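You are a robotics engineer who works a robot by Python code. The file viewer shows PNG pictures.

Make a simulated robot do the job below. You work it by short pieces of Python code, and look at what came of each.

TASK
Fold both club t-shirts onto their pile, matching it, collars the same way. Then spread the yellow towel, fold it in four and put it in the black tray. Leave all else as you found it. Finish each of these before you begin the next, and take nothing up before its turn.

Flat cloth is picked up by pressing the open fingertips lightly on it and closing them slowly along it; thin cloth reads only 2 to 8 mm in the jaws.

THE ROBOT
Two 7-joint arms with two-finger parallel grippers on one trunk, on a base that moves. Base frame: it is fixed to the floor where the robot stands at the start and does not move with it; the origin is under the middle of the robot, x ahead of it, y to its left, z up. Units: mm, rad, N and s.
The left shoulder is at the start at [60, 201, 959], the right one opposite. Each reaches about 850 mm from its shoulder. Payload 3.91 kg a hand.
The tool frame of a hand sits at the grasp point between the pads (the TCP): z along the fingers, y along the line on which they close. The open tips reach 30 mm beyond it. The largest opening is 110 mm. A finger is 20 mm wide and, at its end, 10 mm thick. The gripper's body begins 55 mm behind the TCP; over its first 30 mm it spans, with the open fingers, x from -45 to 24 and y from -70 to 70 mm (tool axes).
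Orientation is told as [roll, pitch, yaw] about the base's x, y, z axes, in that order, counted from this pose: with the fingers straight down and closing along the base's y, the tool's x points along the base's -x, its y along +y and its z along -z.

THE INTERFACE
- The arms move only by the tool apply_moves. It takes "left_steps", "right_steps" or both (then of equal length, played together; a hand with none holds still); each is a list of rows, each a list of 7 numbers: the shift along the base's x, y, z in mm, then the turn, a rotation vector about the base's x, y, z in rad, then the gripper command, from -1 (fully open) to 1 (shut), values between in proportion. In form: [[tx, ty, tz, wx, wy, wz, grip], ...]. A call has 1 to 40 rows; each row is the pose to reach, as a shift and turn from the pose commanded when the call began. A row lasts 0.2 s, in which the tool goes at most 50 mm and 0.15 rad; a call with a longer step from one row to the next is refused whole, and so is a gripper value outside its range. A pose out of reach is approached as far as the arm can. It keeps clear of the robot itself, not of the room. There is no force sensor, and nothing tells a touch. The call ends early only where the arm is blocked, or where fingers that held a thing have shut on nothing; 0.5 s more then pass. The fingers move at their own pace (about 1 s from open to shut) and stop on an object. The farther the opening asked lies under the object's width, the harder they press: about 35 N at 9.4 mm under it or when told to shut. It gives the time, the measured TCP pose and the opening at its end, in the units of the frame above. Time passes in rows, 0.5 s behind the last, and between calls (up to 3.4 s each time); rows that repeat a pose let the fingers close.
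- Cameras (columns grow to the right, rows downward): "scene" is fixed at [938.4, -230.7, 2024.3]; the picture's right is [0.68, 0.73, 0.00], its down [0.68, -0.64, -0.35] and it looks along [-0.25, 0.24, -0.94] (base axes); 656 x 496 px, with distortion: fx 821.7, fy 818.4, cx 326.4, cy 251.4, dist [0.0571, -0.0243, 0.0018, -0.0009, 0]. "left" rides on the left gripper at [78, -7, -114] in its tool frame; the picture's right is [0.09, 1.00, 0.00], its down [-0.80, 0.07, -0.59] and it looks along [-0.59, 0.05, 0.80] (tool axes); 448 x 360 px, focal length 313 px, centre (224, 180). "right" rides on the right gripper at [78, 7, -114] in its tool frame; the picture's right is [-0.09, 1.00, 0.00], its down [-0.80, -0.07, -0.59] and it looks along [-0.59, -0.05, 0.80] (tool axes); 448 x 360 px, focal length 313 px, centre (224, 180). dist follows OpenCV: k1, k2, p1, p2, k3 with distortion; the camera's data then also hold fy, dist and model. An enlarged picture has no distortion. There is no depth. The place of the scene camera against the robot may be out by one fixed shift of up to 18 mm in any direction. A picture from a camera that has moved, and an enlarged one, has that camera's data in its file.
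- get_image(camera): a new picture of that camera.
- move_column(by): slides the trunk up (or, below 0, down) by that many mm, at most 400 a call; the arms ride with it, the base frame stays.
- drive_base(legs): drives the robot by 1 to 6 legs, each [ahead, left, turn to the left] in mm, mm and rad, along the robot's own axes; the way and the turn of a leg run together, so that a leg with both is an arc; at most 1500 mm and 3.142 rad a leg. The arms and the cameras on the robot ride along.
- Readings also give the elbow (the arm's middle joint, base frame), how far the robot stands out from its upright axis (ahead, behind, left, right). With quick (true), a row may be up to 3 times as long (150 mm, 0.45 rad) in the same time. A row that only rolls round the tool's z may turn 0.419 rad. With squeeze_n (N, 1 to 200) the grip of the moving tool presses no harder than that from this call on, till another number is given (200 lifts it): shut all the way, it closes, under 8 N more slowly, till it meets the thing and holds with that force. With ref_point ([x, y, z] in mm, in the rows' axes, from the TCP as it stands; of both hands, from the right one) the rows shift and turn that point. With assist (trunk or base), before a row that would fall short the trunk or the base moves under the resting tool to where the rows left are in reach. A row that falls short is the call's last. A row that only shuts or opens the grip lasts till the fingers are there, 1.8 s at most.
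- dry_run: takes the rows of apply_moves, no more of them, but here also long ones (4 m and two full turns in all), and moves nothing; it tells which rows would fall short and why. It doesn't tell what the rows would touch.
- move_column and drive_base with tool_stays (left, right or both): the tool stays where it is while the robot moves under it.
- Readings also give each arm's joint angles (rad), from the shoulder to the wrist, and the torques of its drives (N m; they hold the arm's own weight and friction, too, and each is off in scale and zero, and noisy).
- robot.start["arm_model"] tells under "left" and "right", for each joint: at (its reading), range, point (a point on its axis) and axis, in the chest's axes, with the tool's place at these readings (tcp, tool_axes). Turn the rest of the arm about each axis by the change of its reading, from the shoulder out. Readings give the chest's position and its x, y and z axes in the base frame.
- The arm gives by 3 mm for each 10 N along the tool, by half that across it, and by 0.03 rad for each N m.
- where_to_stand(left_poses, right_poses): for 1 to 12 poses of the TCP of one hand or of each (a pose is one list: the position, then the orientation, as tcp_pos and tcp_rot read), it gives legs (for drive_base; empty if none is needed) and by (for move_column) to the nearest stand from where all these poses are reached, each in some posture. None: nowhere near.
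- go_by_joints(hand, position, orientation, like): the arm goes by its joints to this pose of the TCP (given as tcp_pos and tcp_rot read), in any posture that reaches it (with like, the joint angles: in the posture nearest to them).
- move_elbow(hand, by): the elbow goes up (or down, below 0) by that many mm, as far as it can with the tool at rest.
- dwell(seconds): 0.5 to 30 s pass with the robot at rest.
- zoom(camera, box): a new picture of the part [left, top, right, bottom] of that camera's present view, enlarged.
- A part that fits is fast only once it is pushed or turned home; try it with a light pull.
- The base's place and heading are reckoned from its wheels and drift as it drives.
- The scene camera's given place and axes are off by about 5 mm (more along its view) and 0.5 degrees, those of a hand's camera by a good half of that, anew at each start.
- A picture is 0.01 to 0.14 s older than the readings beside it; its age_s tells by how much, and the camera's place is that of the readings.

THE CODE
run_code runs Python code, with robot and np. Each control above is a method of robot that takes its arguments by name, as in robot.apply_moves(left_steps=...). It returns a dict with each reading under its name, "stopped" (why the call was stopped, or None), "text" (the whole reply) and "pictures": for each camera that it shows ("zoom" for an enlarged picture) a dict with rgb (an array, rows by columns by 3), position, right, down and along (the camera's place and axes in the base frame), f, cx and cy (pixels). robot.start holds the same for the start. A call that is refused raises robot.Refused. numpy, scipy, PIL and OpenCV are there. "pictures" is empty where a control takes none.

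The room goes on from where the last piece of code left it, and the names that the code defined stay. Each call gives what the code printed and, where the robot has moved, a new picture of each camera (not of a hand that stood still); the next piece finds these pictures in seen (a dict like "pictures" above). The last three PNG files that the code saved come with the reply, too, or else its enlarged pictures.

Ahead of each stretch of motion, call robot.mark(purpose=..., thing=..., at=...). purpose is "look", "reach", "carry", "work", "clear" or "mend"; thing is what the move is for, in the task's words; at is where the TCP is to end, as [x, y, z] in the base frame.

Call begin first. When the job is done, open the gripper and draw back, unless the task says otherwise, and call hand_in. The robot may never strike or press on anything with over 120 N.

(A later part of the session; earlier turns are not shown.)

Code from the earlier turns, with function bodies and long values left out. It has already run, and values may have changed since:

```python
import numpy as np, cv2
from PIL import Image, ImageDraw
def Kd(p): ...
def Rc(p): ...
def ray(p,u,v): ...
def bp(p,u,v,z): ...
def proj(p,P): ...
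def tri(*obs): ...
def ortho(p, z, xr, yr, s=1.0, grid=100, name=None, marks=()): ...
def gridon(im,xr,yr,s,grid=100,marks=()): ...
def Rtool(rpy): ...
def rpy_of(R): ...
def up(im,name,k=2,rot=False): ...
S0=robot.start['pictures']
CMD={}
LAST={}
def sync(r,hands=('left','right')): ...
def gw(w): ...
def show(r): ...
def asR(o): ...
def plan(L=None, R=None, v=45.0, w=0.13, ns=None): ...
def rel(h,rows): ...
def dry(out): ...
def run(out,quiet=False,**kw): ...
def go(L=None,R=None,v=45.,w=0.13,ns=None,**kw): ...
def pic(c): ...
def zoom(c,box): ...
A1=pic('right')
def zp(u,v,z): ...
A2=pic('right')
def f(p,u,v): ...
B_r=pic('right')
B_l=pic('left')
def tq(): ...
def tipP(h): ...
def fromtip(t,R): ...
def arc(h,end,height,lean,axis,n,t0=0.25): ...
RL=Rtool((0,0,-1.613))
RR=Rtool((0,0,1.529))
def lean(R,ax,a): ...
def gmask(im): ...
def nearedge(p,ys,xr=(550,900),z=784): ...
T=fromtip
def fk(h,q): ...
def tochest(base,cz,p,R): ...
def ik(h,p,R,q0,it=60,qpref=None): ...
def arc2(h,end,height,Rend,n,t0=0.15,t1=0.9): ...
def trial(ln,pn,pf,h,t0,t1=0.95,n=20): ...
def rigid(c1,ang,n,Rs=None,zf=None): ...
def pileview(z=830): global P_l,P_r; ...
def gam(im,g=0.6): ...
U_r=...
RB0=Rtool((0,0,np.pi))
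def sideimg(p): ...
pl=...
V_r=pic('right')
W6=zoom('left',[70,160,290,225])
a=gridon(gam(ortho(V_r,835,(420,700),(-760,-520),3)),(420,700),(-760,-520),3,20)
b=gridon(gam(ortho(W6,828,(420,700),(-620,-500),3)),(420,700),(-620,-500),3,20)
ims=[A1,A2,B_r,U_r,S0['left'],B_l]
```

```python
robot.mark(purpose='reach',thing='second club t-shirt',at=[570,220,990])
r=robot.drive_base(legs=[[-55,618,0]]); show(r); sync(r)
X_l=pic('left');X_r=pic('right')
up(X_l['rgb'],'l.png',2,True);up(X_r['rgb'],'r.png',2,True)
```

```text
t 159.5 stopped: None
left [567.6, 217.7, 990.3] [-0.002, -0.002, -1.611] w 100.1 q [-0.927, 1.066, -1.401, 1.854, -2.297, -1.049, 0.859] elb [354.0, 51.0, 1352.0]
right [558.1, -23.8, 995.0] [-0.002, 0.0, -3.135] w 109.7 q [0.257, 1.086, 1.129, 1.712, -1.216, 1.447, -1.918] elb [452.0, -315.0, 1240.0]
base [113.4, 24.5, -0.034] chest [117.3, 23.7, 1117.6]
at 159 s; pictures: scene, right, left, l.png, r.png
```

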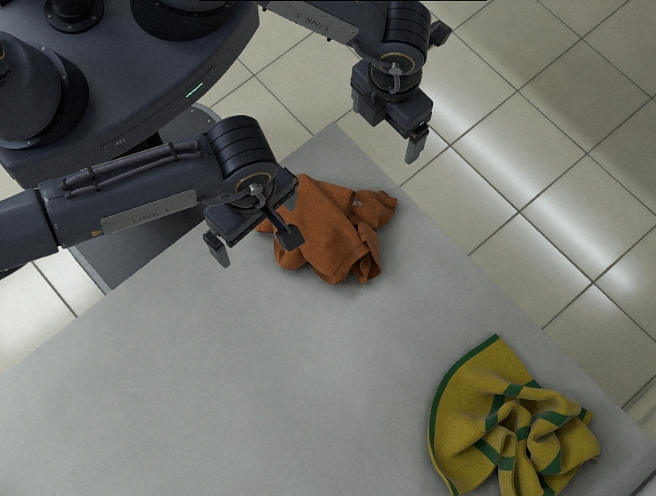

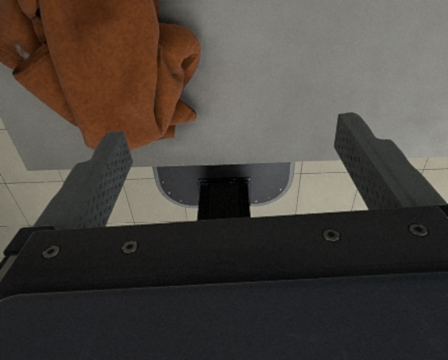

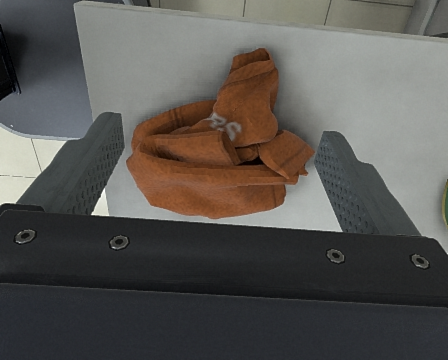

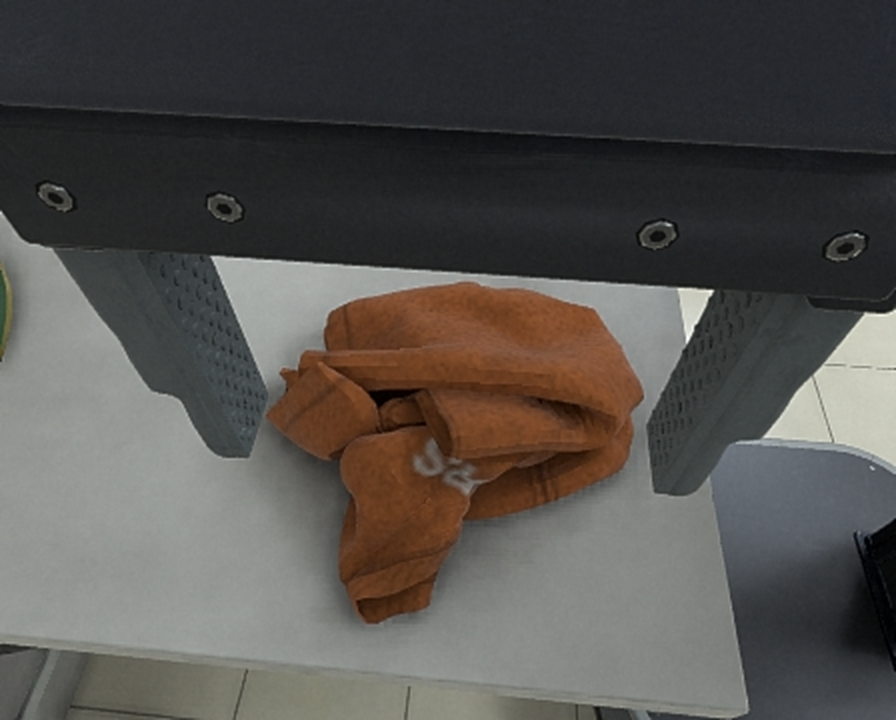

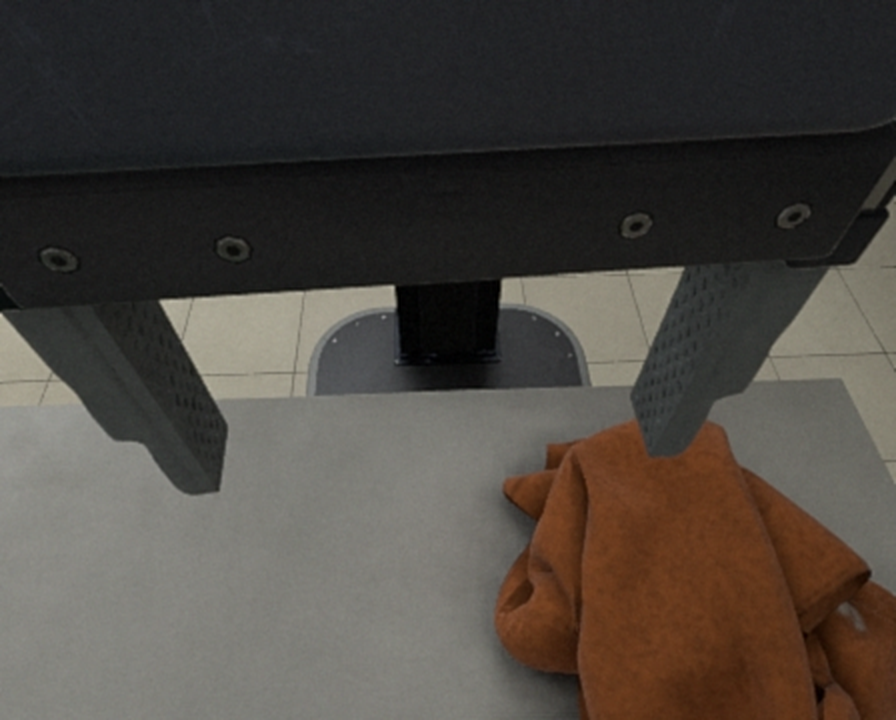

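```python
Z1=zoom('left',[180,85,275,165]); up(Z1['rgb'],'z1.png',2)
Z2=zoom('left',[110,40,330,225]); up(Z2['rgb'],'z2.png',2.4,True)
Z3=zoom('right',[0,0,210,170]); up(gam(Z3['rgb'],.8),'z3.png',2.4,True)
```

```text
at 159 s; pictures: z1.png, z2.png, z3.png
```

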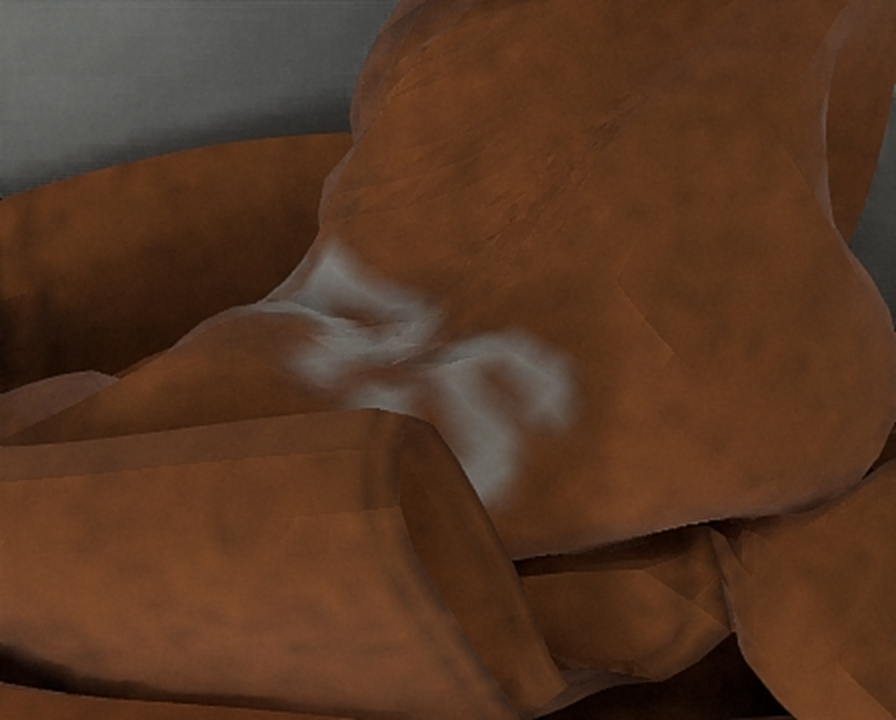

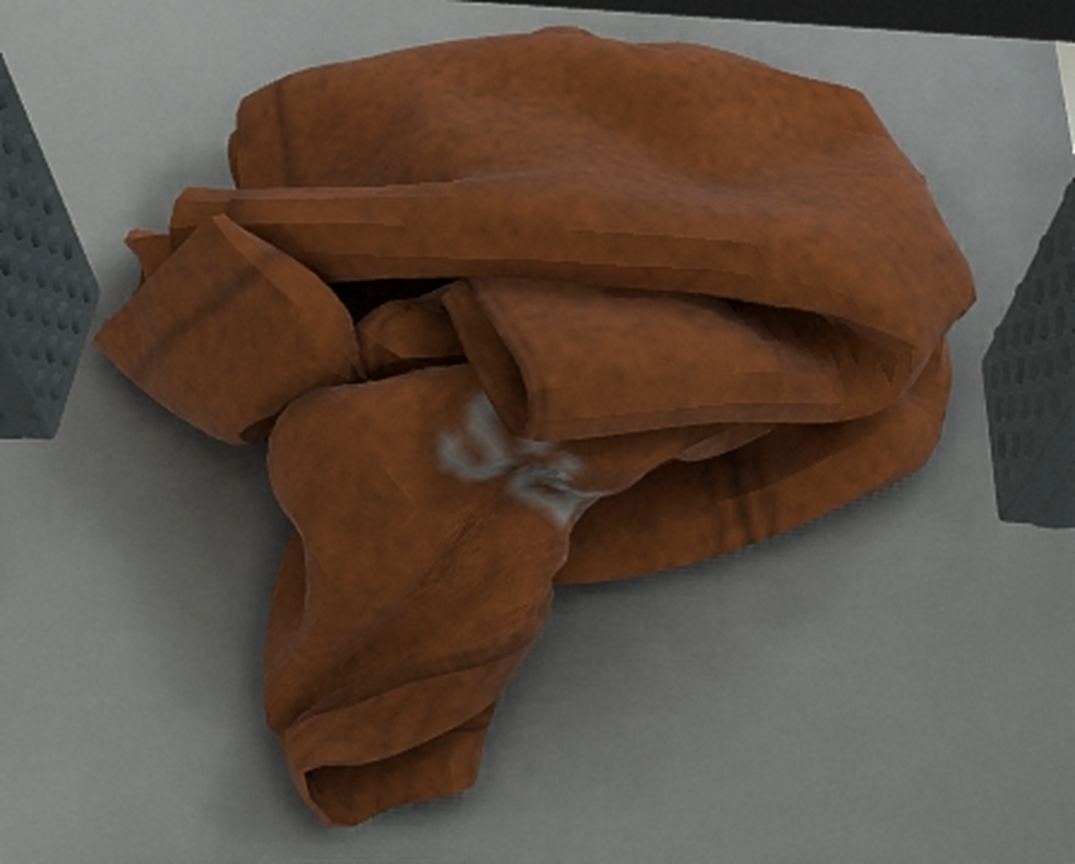

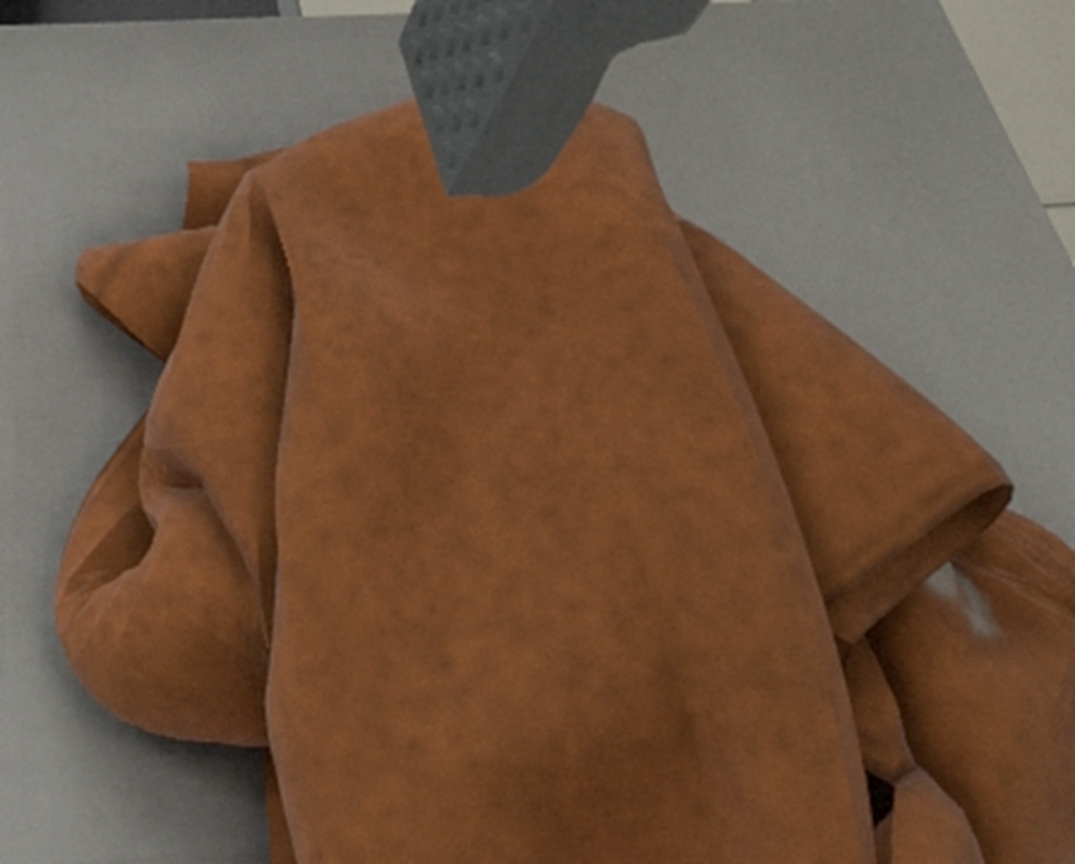

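```python
Sc9=pic('scene')
Zc=zoom('scene',[305,100,365,145]); up(Zc['rgb'],'z1.png',1)
Zh=zoom('scene',[320,205,400,295]); up(Zh['rgb'],'z2.png',1.5); print(Zh['rgb'].shape)
Zh2=zoom('left',[250,120,330,195]); up(Zh2['rgb'],'z3.png',2,True)
print('corner L',bp(*f(X_l,748,712),780).round(1),'R',bp(*f(X_r,841,378),780).round(1),'scene',bp(Sc9,333.5,121.5,780).round(1))
print('edge L',bp(*f(X_l,680,290),780).round(1),bp(*f(X_l,5,635),780).round(1),'R',bp(*f(X_r,5,405),780).round(1))
```

```text
(502, 656, 3)
corner L [429.5 248.2 780. ] R [429.5 240.2 780. ] scene [435.  256.7 780. ]
edge L [415.4 -12.9 780. ] [781.5 232.4 780. ] R [ 407.1 -287.   780. ]
at 159 s; pictures: z1.png, z2.png, z3.png
```

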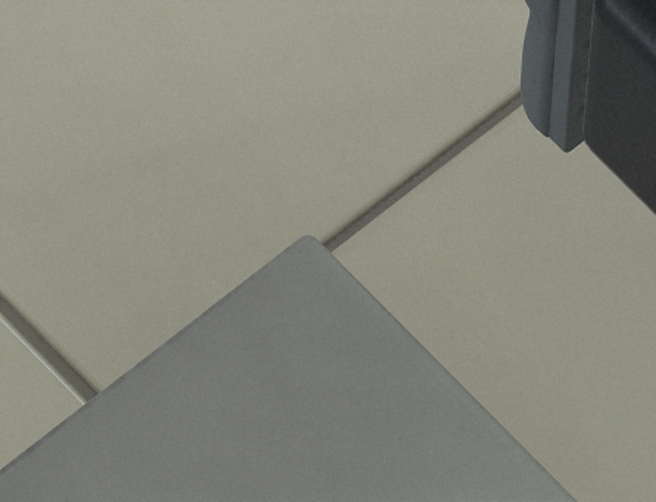

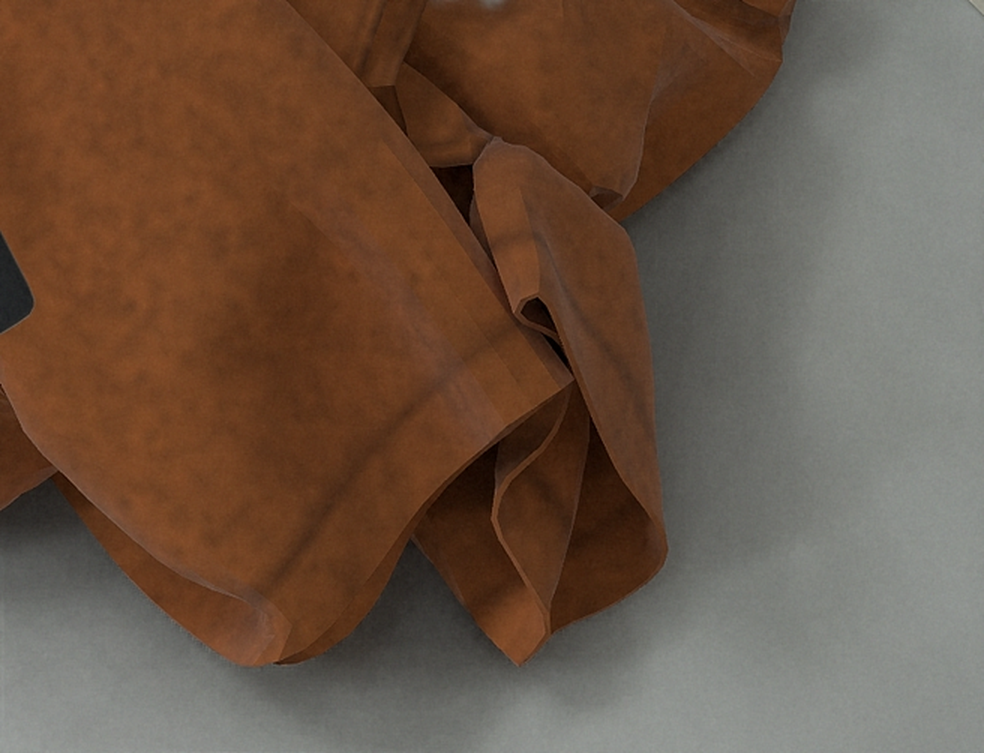

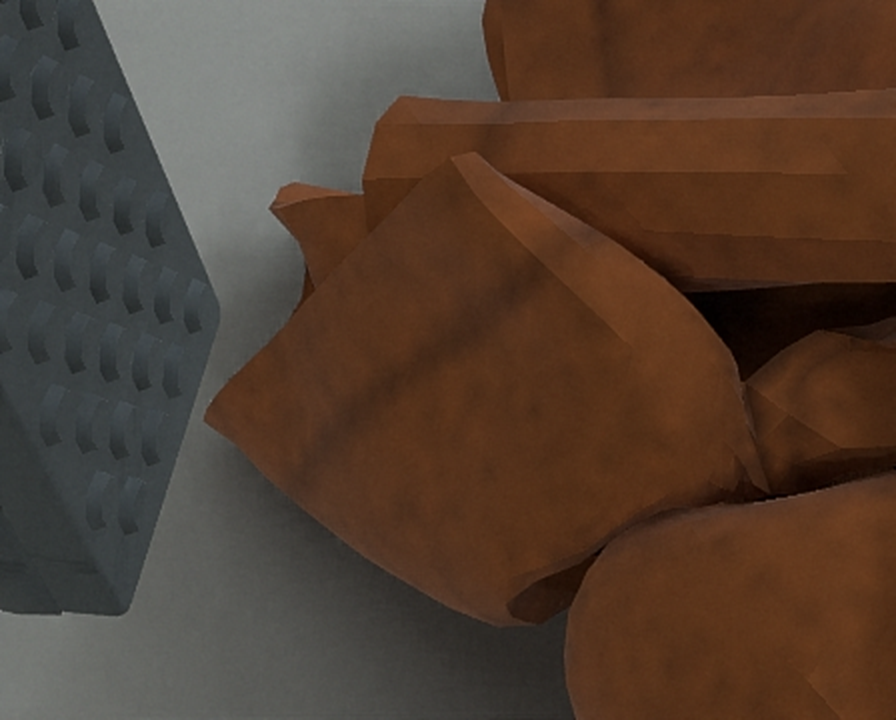

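```python
SOFF=np.array([-5.5,-11,0])
def sc(p):
    q=dict(p); q['position']=np.array(p['position'])+SOFF; return q
Zn=sc(zoom('scene',[350,175,410,235])); up(gam(Zn['rgb'],.8),'z1.png',1.5)
Zn2=zoom('left',[200,35,300,150]); up(gam(Zn2['rgb'],.8),'z2.png',2,True)
Image.fromarray(gridon(gam(ortho(Zn,810,(540,660),(150,260),7),.8),(540,660),(150,260),7,10)).save('o.png')
```

```text
at 159 s; pictures: z1.png, z2.png, o.png
```

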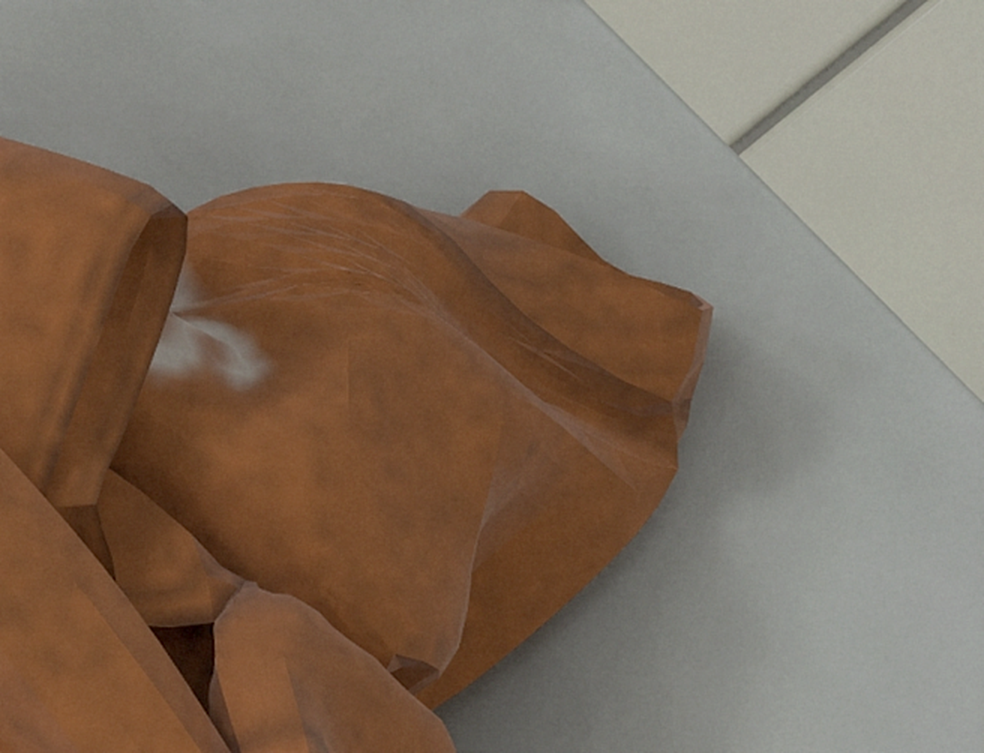

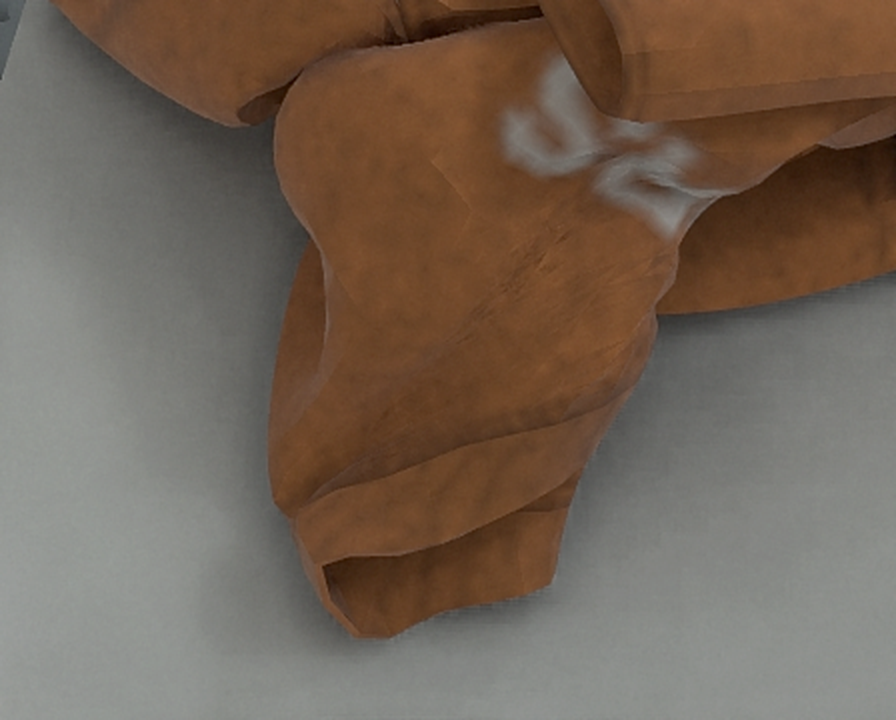

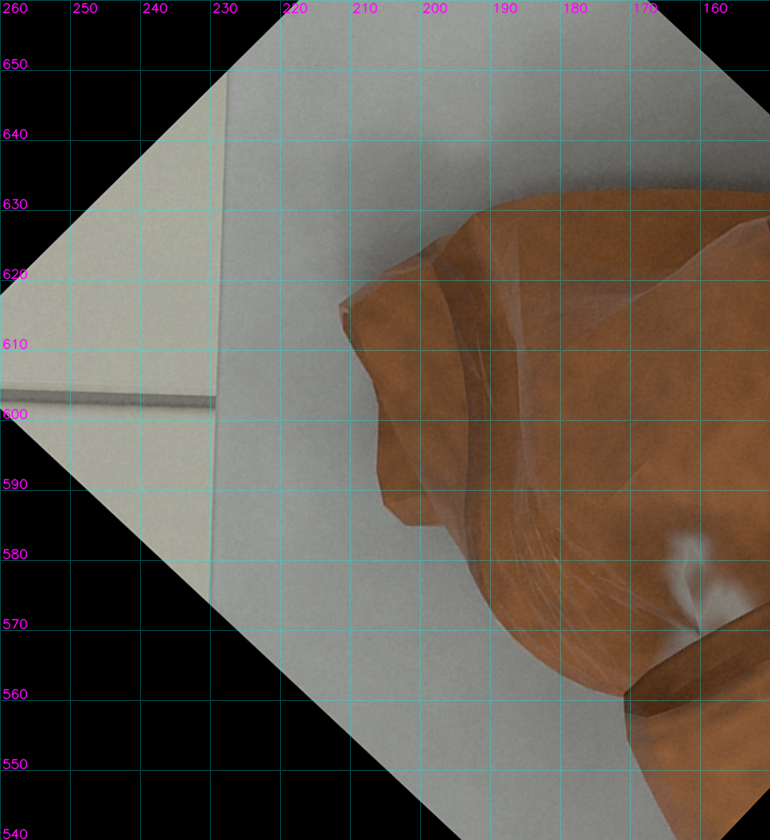

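```python
robot.mark(purpose='reach',thing='orange club t-shirt',at=[620,177,812])
pl=plan(L=[(T((620,177,850),RL),RL,gw(46))],R=[((560,-150,1000),RR,None)])
d=dry(pl)
if 'every row' in d['text']:
    r=run(pl); Y_l=pic('left'); up(Y_l['rgb'],'l.png',2,True)
    Image.fromarray(gridon(gam(ortho(Y_l,790,(540,690),(110,260),5),.8),(540,690),(110,260),5,10)).save('o.png')
```

```text
DRY 13 rows: every row is in reach
t 162.5 stopped: None
left [620.1, 176.9, 880.0] [0.0, -0.005, -1.611] w 46.0 q [-0.747, 1.309, -1.159, 1.66, -2.115, -0.918, 0.916] elb [415.0, 37.0, 1276.0]
right [560.6, -149.8, 1000.2] [0.002, -0.003, 1.531] w 109.7 q [0.52, 0.794, 1.002, 1.812, -1.044, 1.265, -0.646] elb [369.0, -380.0, 1300.0]
base [113.4, 24.6, -0.034] chest [117.4, 23.9, 1118.0]
at 162 s; pictures: scene, right, left, l.png, o.png
```

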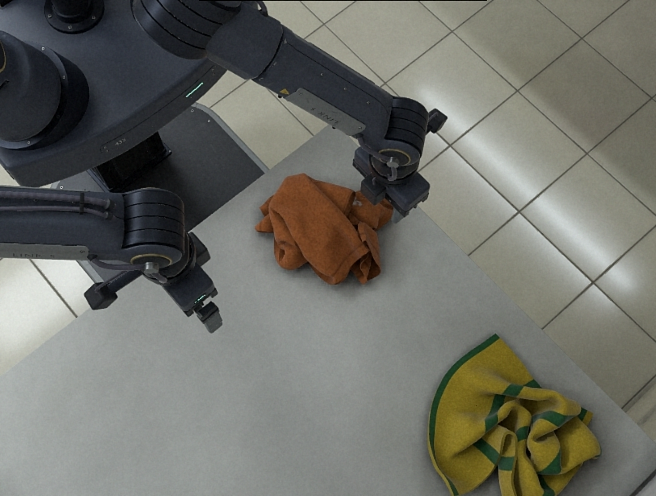

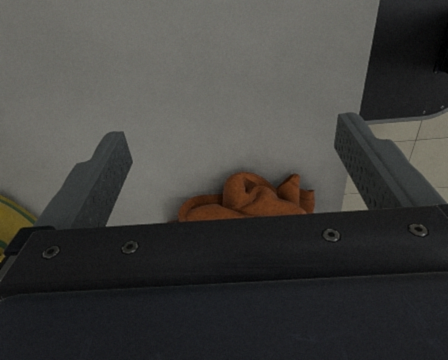

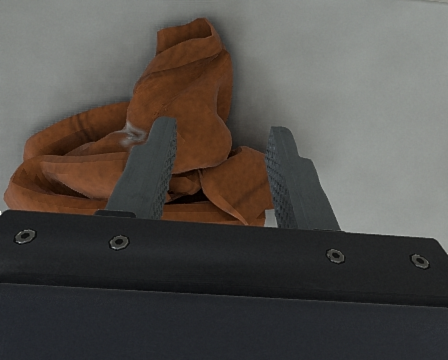

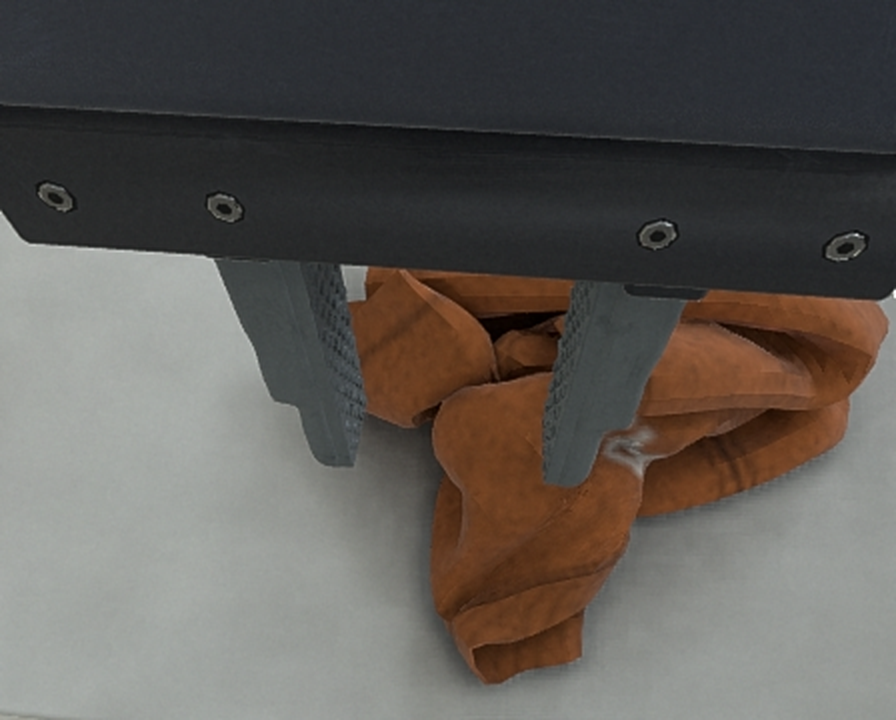

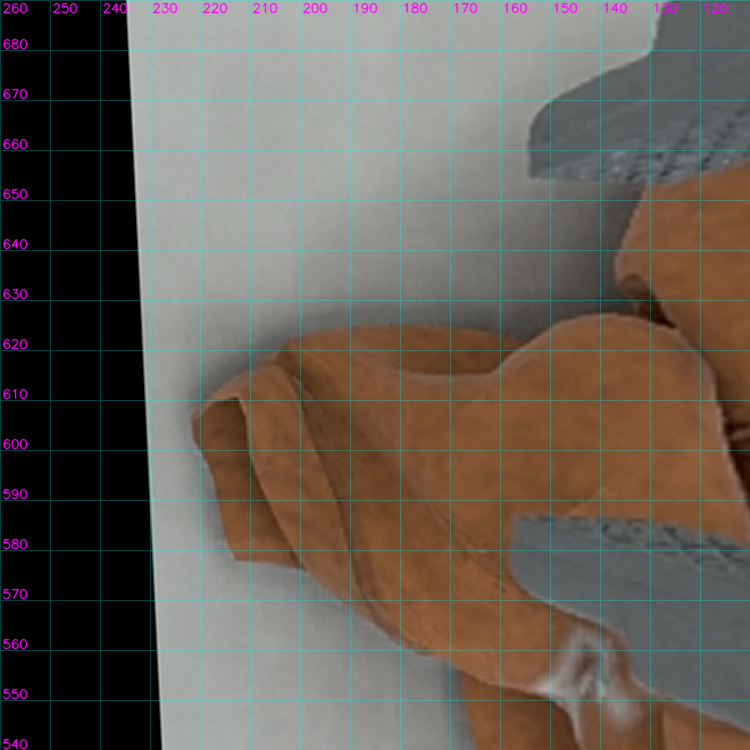

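```python
r=go(L=[(T((611,186,815),RL),RL,None),(T((611,186,798),RL),RL,None)],ns=[2,3])
print({h:(np.array(LAST[h+'_tcp_pos'])-CMD[h][0]).round(1) for h in CMD})
up(pic('left')['rgb'],'l.png',2,True)
```

```text
t 163.7 stopped: None
left [611.2, 186.6, 828.1] [0.0, -0.005, -1.611] w 46.0 q [-0.667, 1.374, -1.072, 1.672, -2.03, -0.806, 0.831] elb [436.0, 45.0, 1251.0]
right [560.5, -149.6, 1000.0] [0.002, -0.004, 1.534] w 109.7 q [0.52, 0.796, 1.002, 1.812, -1.045, 1.265, -0.648] elb [370.0, -380.0, 1299.0]
base [113.4, 24.6, -0.034] chest [117.4, 23.9, 1118.0]
{'left': array([0.2, 0.6, 0.1]), 'right': array([0.5, 0.4, 0. ])}
at 164 s; pictures: scene, left, l.png
```

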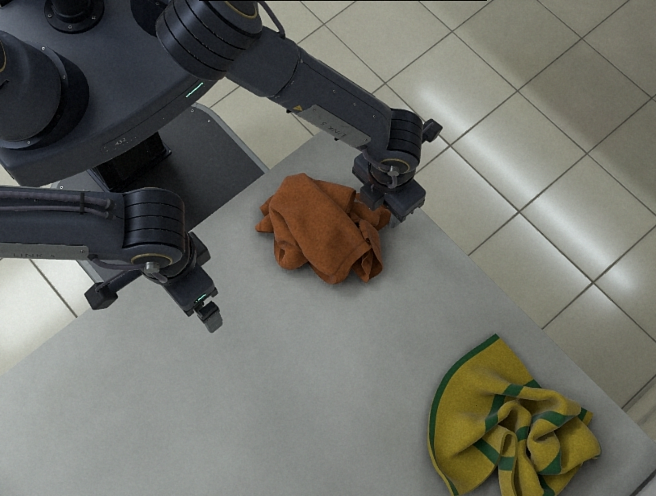

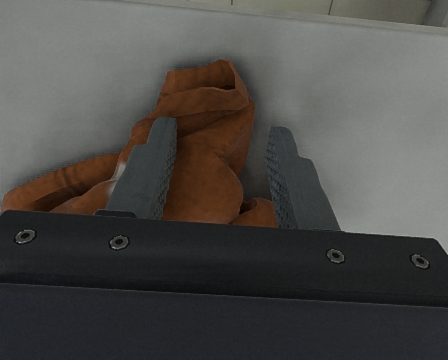

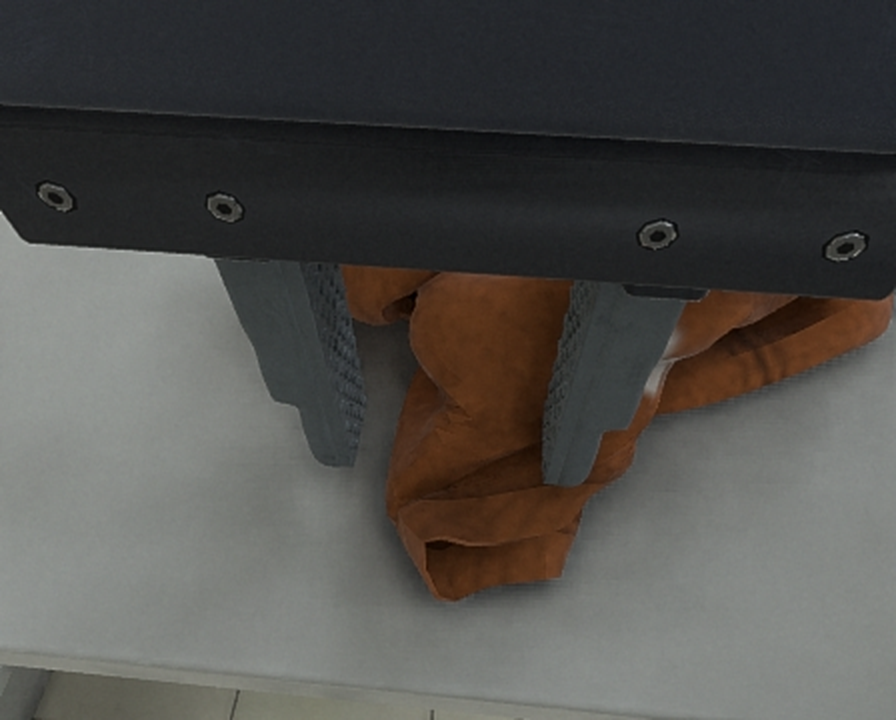

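```python
r=go(L=[(T((610,184,781),RL),RL,None),(T((614,184,781),RL),RL,1),(T((614,184,781.5),RL),RL,1)],ns=[3,7,2])
print({h:(np.array(LAST[h+'_tcp_pos'])-CMD[h][0]).round(1) for h in CMD})
up(pic('left')['rgb'],'l.png',2,True)
pl=plan(L=[(T((600,150,950),RL),RL,None),(T((560,60,1330),RL),RL,None)],v=40); d=dry(pl)
```

```text
t 172.4 stopped: None
left [613.7, 184.6, 814.6] [-0.002, -0.004, -1.614] w 8.6 q [-0.646, 1.403, -1.054, 1.644, -2.018, -0.794, 0.833] elb [442.0, 45.0, 1240.0]
right [560.2, -149.7, 1000.1] [0.002, -0.004, 1.534] w 109.7 q [0.518, 0.798, 1.0, 1.81, -1.045, 1.267, -0.649] elb [370.0, -380.0, 1299.0]
base [113.4, 24.6, -0.034] chest [116.6, 23.8, 1118.1]
{'left': array([-0.3,  0.6,  3.1]), 'right': array([0.2, 0.3, 0.1])}
DRY 15 rows: left hand would fall short: row 15 (row 15: joint 5, 6 at its end (1 is at the shoulder); short by 5.0 mm and 0.0 rad; another posture of the arm reaches the last pose; with assist the robot looks for a place from which the rows are in reach)
at 172 s; pictures: scene, left, l.png
```

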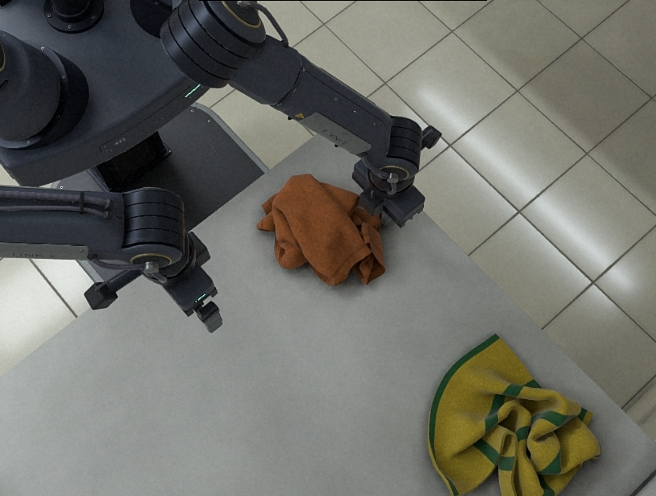

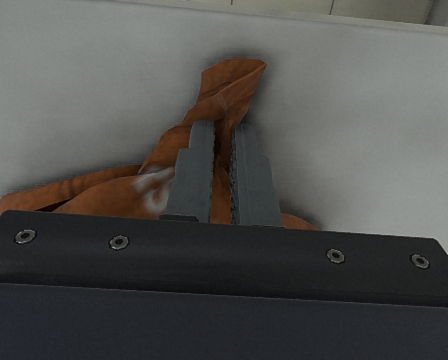

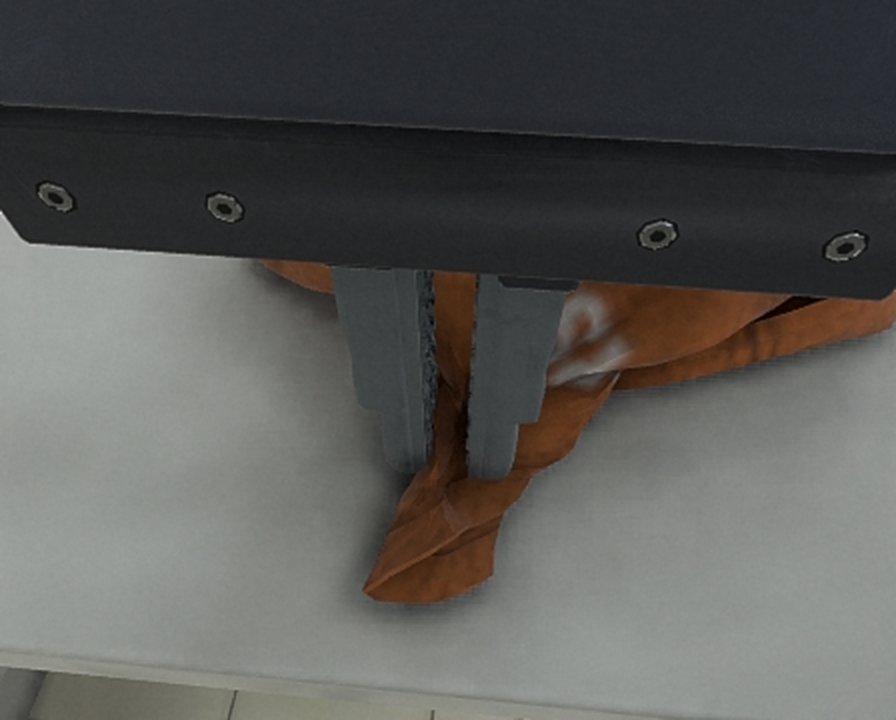

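```python
RH=lean(RL,(0,1,0),-0.7)
pl=plan(L=[(T((595,150,950),RL),RL,None),(T((620,60,1320),RH),RH,None)],v=38); d=dry(pl)
if 'every row' in d['text']:
    robot.mark(purpose='work',thing='orange club t-shirt',at=pl['left'][-1][0].round().tolist())
    r=run(pl)
    up(pic('scene')['rgb'],'s.png',1.6)
```

```text
DRY 15 rows: every row is in reach
t 175.9 stopped: None
left [601.2, 59.7, 1343.1] [0.7, 0.028, -1.602] w 3.1 q [-1.559, 0.993, -1.923, 1.37, -2.4, -1.241, 1.396] elb [178.0, 21.0, 1389.0]
right [559.9, -150.1, 1000.1] [0.002, -0.004, 1.534] w 109.7 q [0.52, 0.796, 1.002, 1.812, -1.045, 1.265, -0.649] elb [370.0, -380.0, 1299.0]
base [113.4, 24.6, -0.034] chest [116.6, 23.7, 1118.0]
at 176 s; pictures: scene, left, s.png
```

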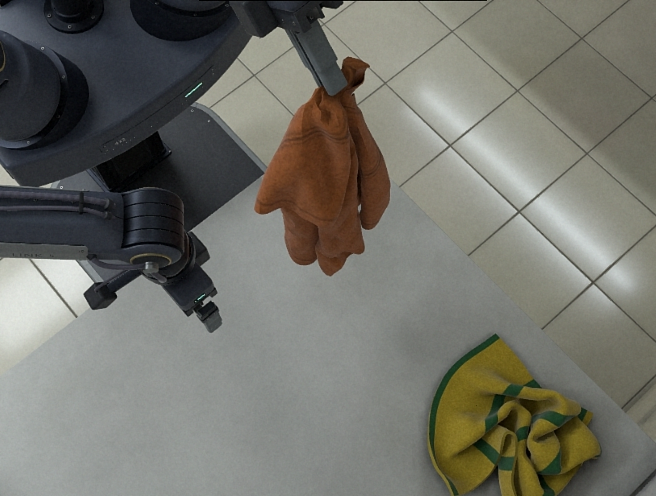

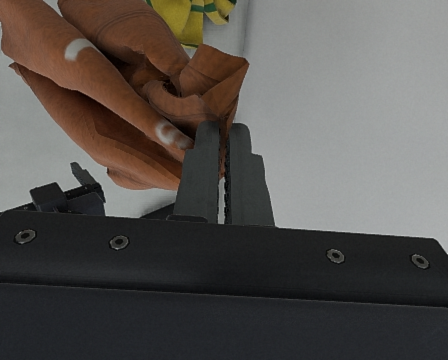

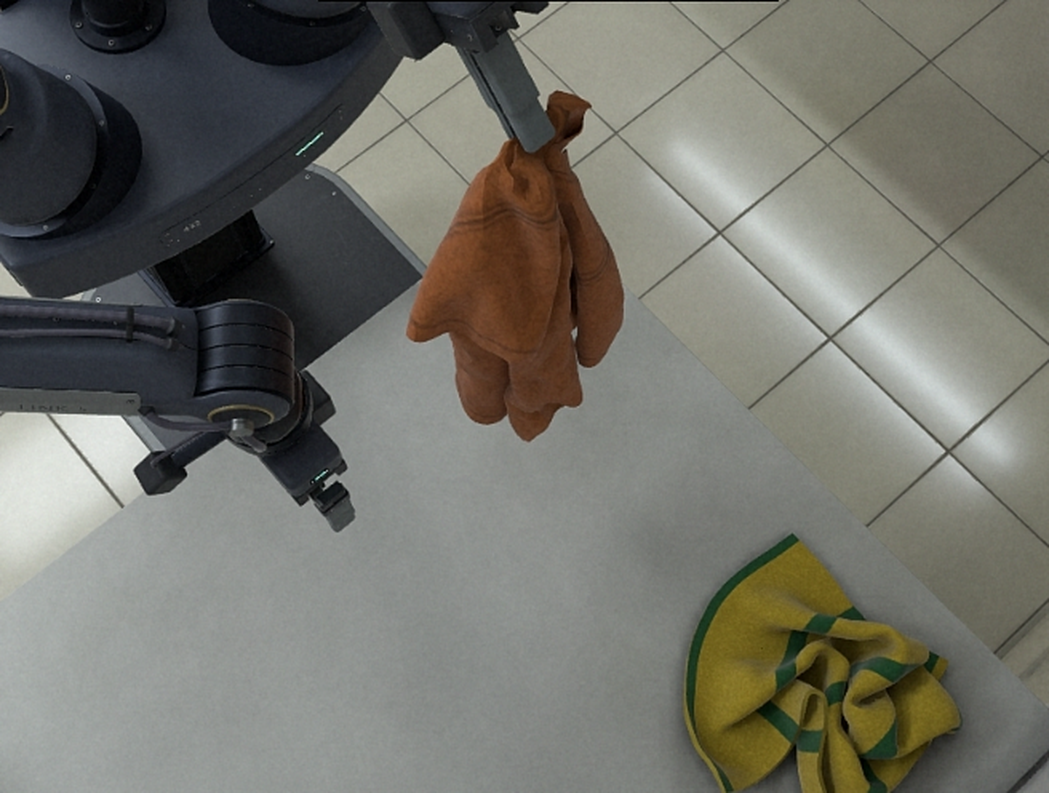

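```python
Za=zoom('scene',[240,45,410,285]); up(gam(Za['rgb'],.8),'z1.png',1.8); print(Za['rgb'].shape)
Zb=zoom('left',[0,0,260,205]); up(gam(Zb['rgb'],.9),'z2.png',2.3,True)
```

```text
(502, 656, 3)
at 178 s; pictures: z1.png, z2.png
```

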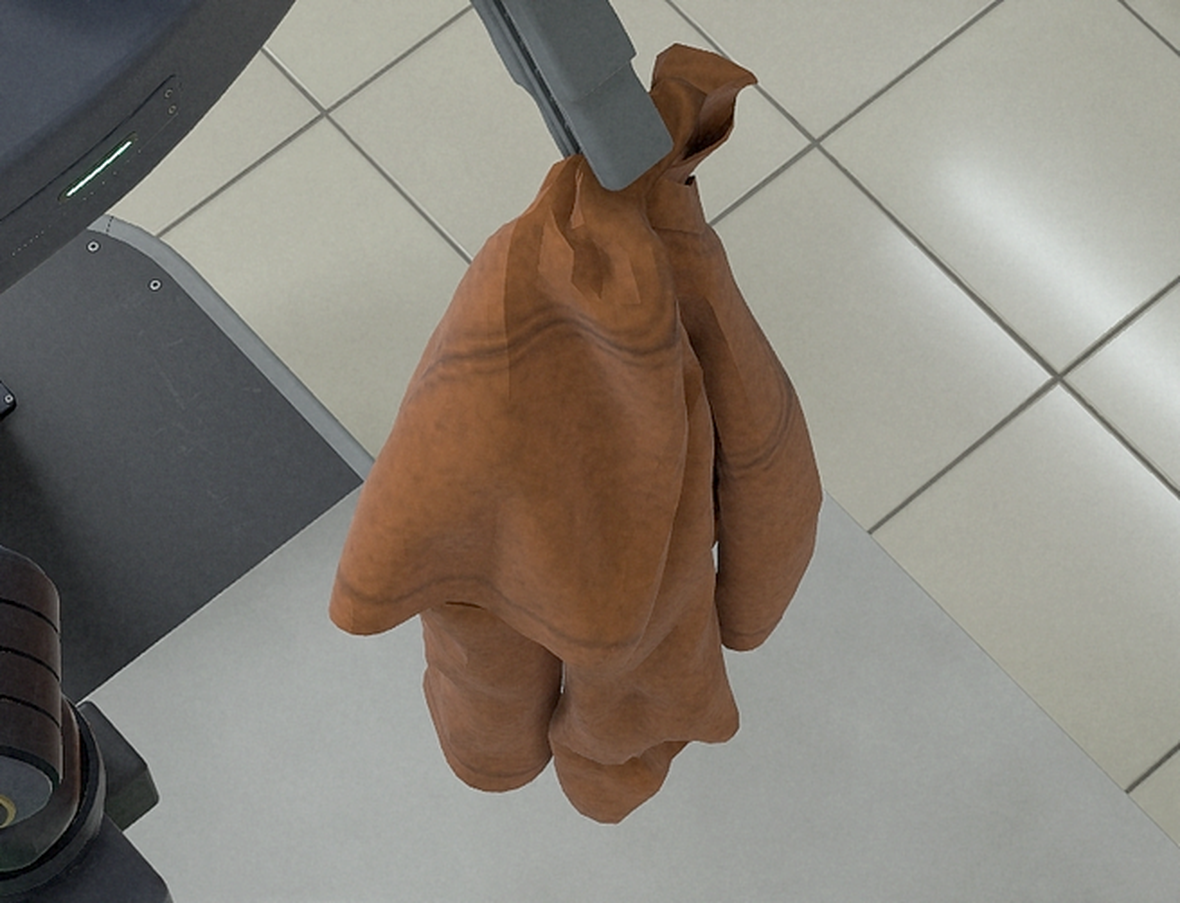

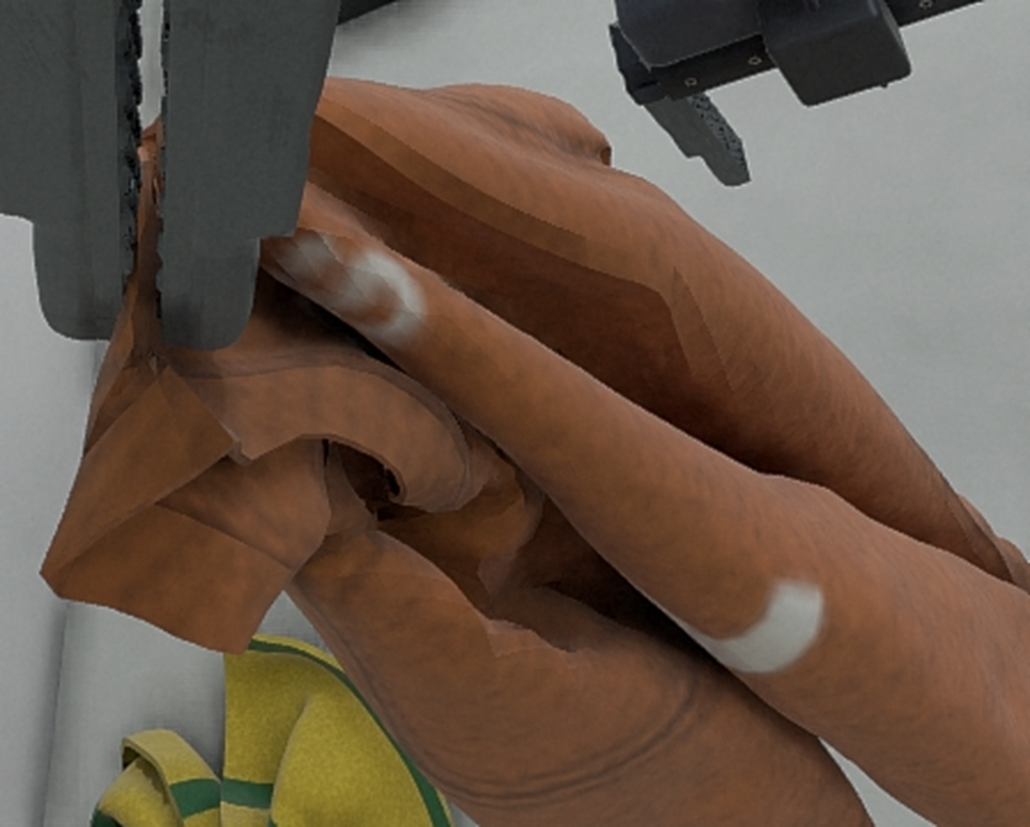

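```python
robot.mark(purpose='carry',thing='orange club t-shirt',at=[520,-170,830])
r=robot.drive_base(legs=[[80,-232,0]]); show(r); sync(r)
RH2=lean(RL,(0,1,0),-0.7)
pl=plan(L=[(T((830,-170,1285),RH2),RH2,None),(T((800,-170,1200),RH2),RH2,None),(T((690,-170,980),lean(RL,(0,1,0),-0.5)),lean(RL,(0,1,0),-0.5),None),(T((560,-170,830),RL),RL,None)],
        R=[((600,-450,1000),RR,None),None,None,None],v=32)
d=dry(pl)
```

```text
t 180.9 stopped: None
left [671.3, -177.4, 1342.8] [0.698, 0.028, -1.606] w 3.1 q [-1.56, 0.993, -1.923, 1.37, -2.4, -1.241, 1.395] elb [248.0, -215.0, 1389.0]
right [629.6, -386.7, 1000.0] [0.002, 0.0, 1.527] w 109.7 q [0.517, 0.796, 0.998, 1.81, -1.045, 1.267, -0.644] elb [439.0, -616.0, 1300.0]
base [183.4, -210.5, -0.038] chest [186.9, -211.8, 1118.0]
DRY 22 rows: every row is in reach
at 181 s; pictures: scene, right, left
```

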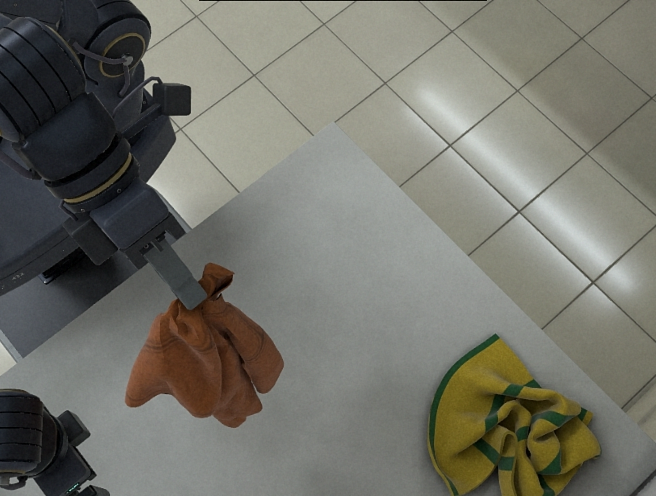

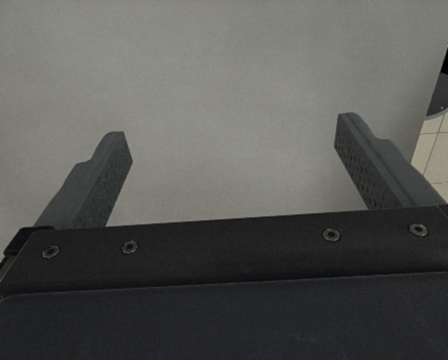

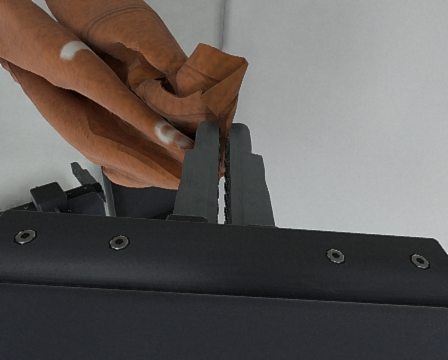

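```python
pl=plan(L=[(T((830,-170,1285),RH2),RH2,None),(T((800,-170,1200),RH2),RH2,None),(T((690,-170,980),lean(RL,(0,1,0),-0.5)),lean(RL,(0,1,0),-0.5),None),(T((560,-170,830),RL),RL,None),(T((535,-170,800),RL),RL,None)],v=32)
d=dry(pl)
if 'every row' in d['text']:
    r=run(pl)
    Za=zoom('scene',[90,290,400,496]); up(gam(Za['rgb'],.8),'z1.png',1.8)
```

```text
DRY 24 rows: every row is in reach
t 189.6 stopped: None
left [534.4, -169.4, 830.7] [0.005, 0.002, -1.611] w 3.1 q [-1.14, 1.356, -0.897, 2.08, -1.782, -0.625, 0.913] elb [381.0, -274.0, 1288.0]
right [629.6, -386.8, 1000.1] [0.002, 0.0, 1.527] w 109.7 q [0.515, 0.794, 0.998, 1.812, -1.044, 1.269, -0.644] elb [439.0, -616.0, 1300.0]
base [183.4, -210.4, -0.038] chest [187.2, -212.0, 1117.5]
at 190 s; pictures: scene, left, z1.png
```

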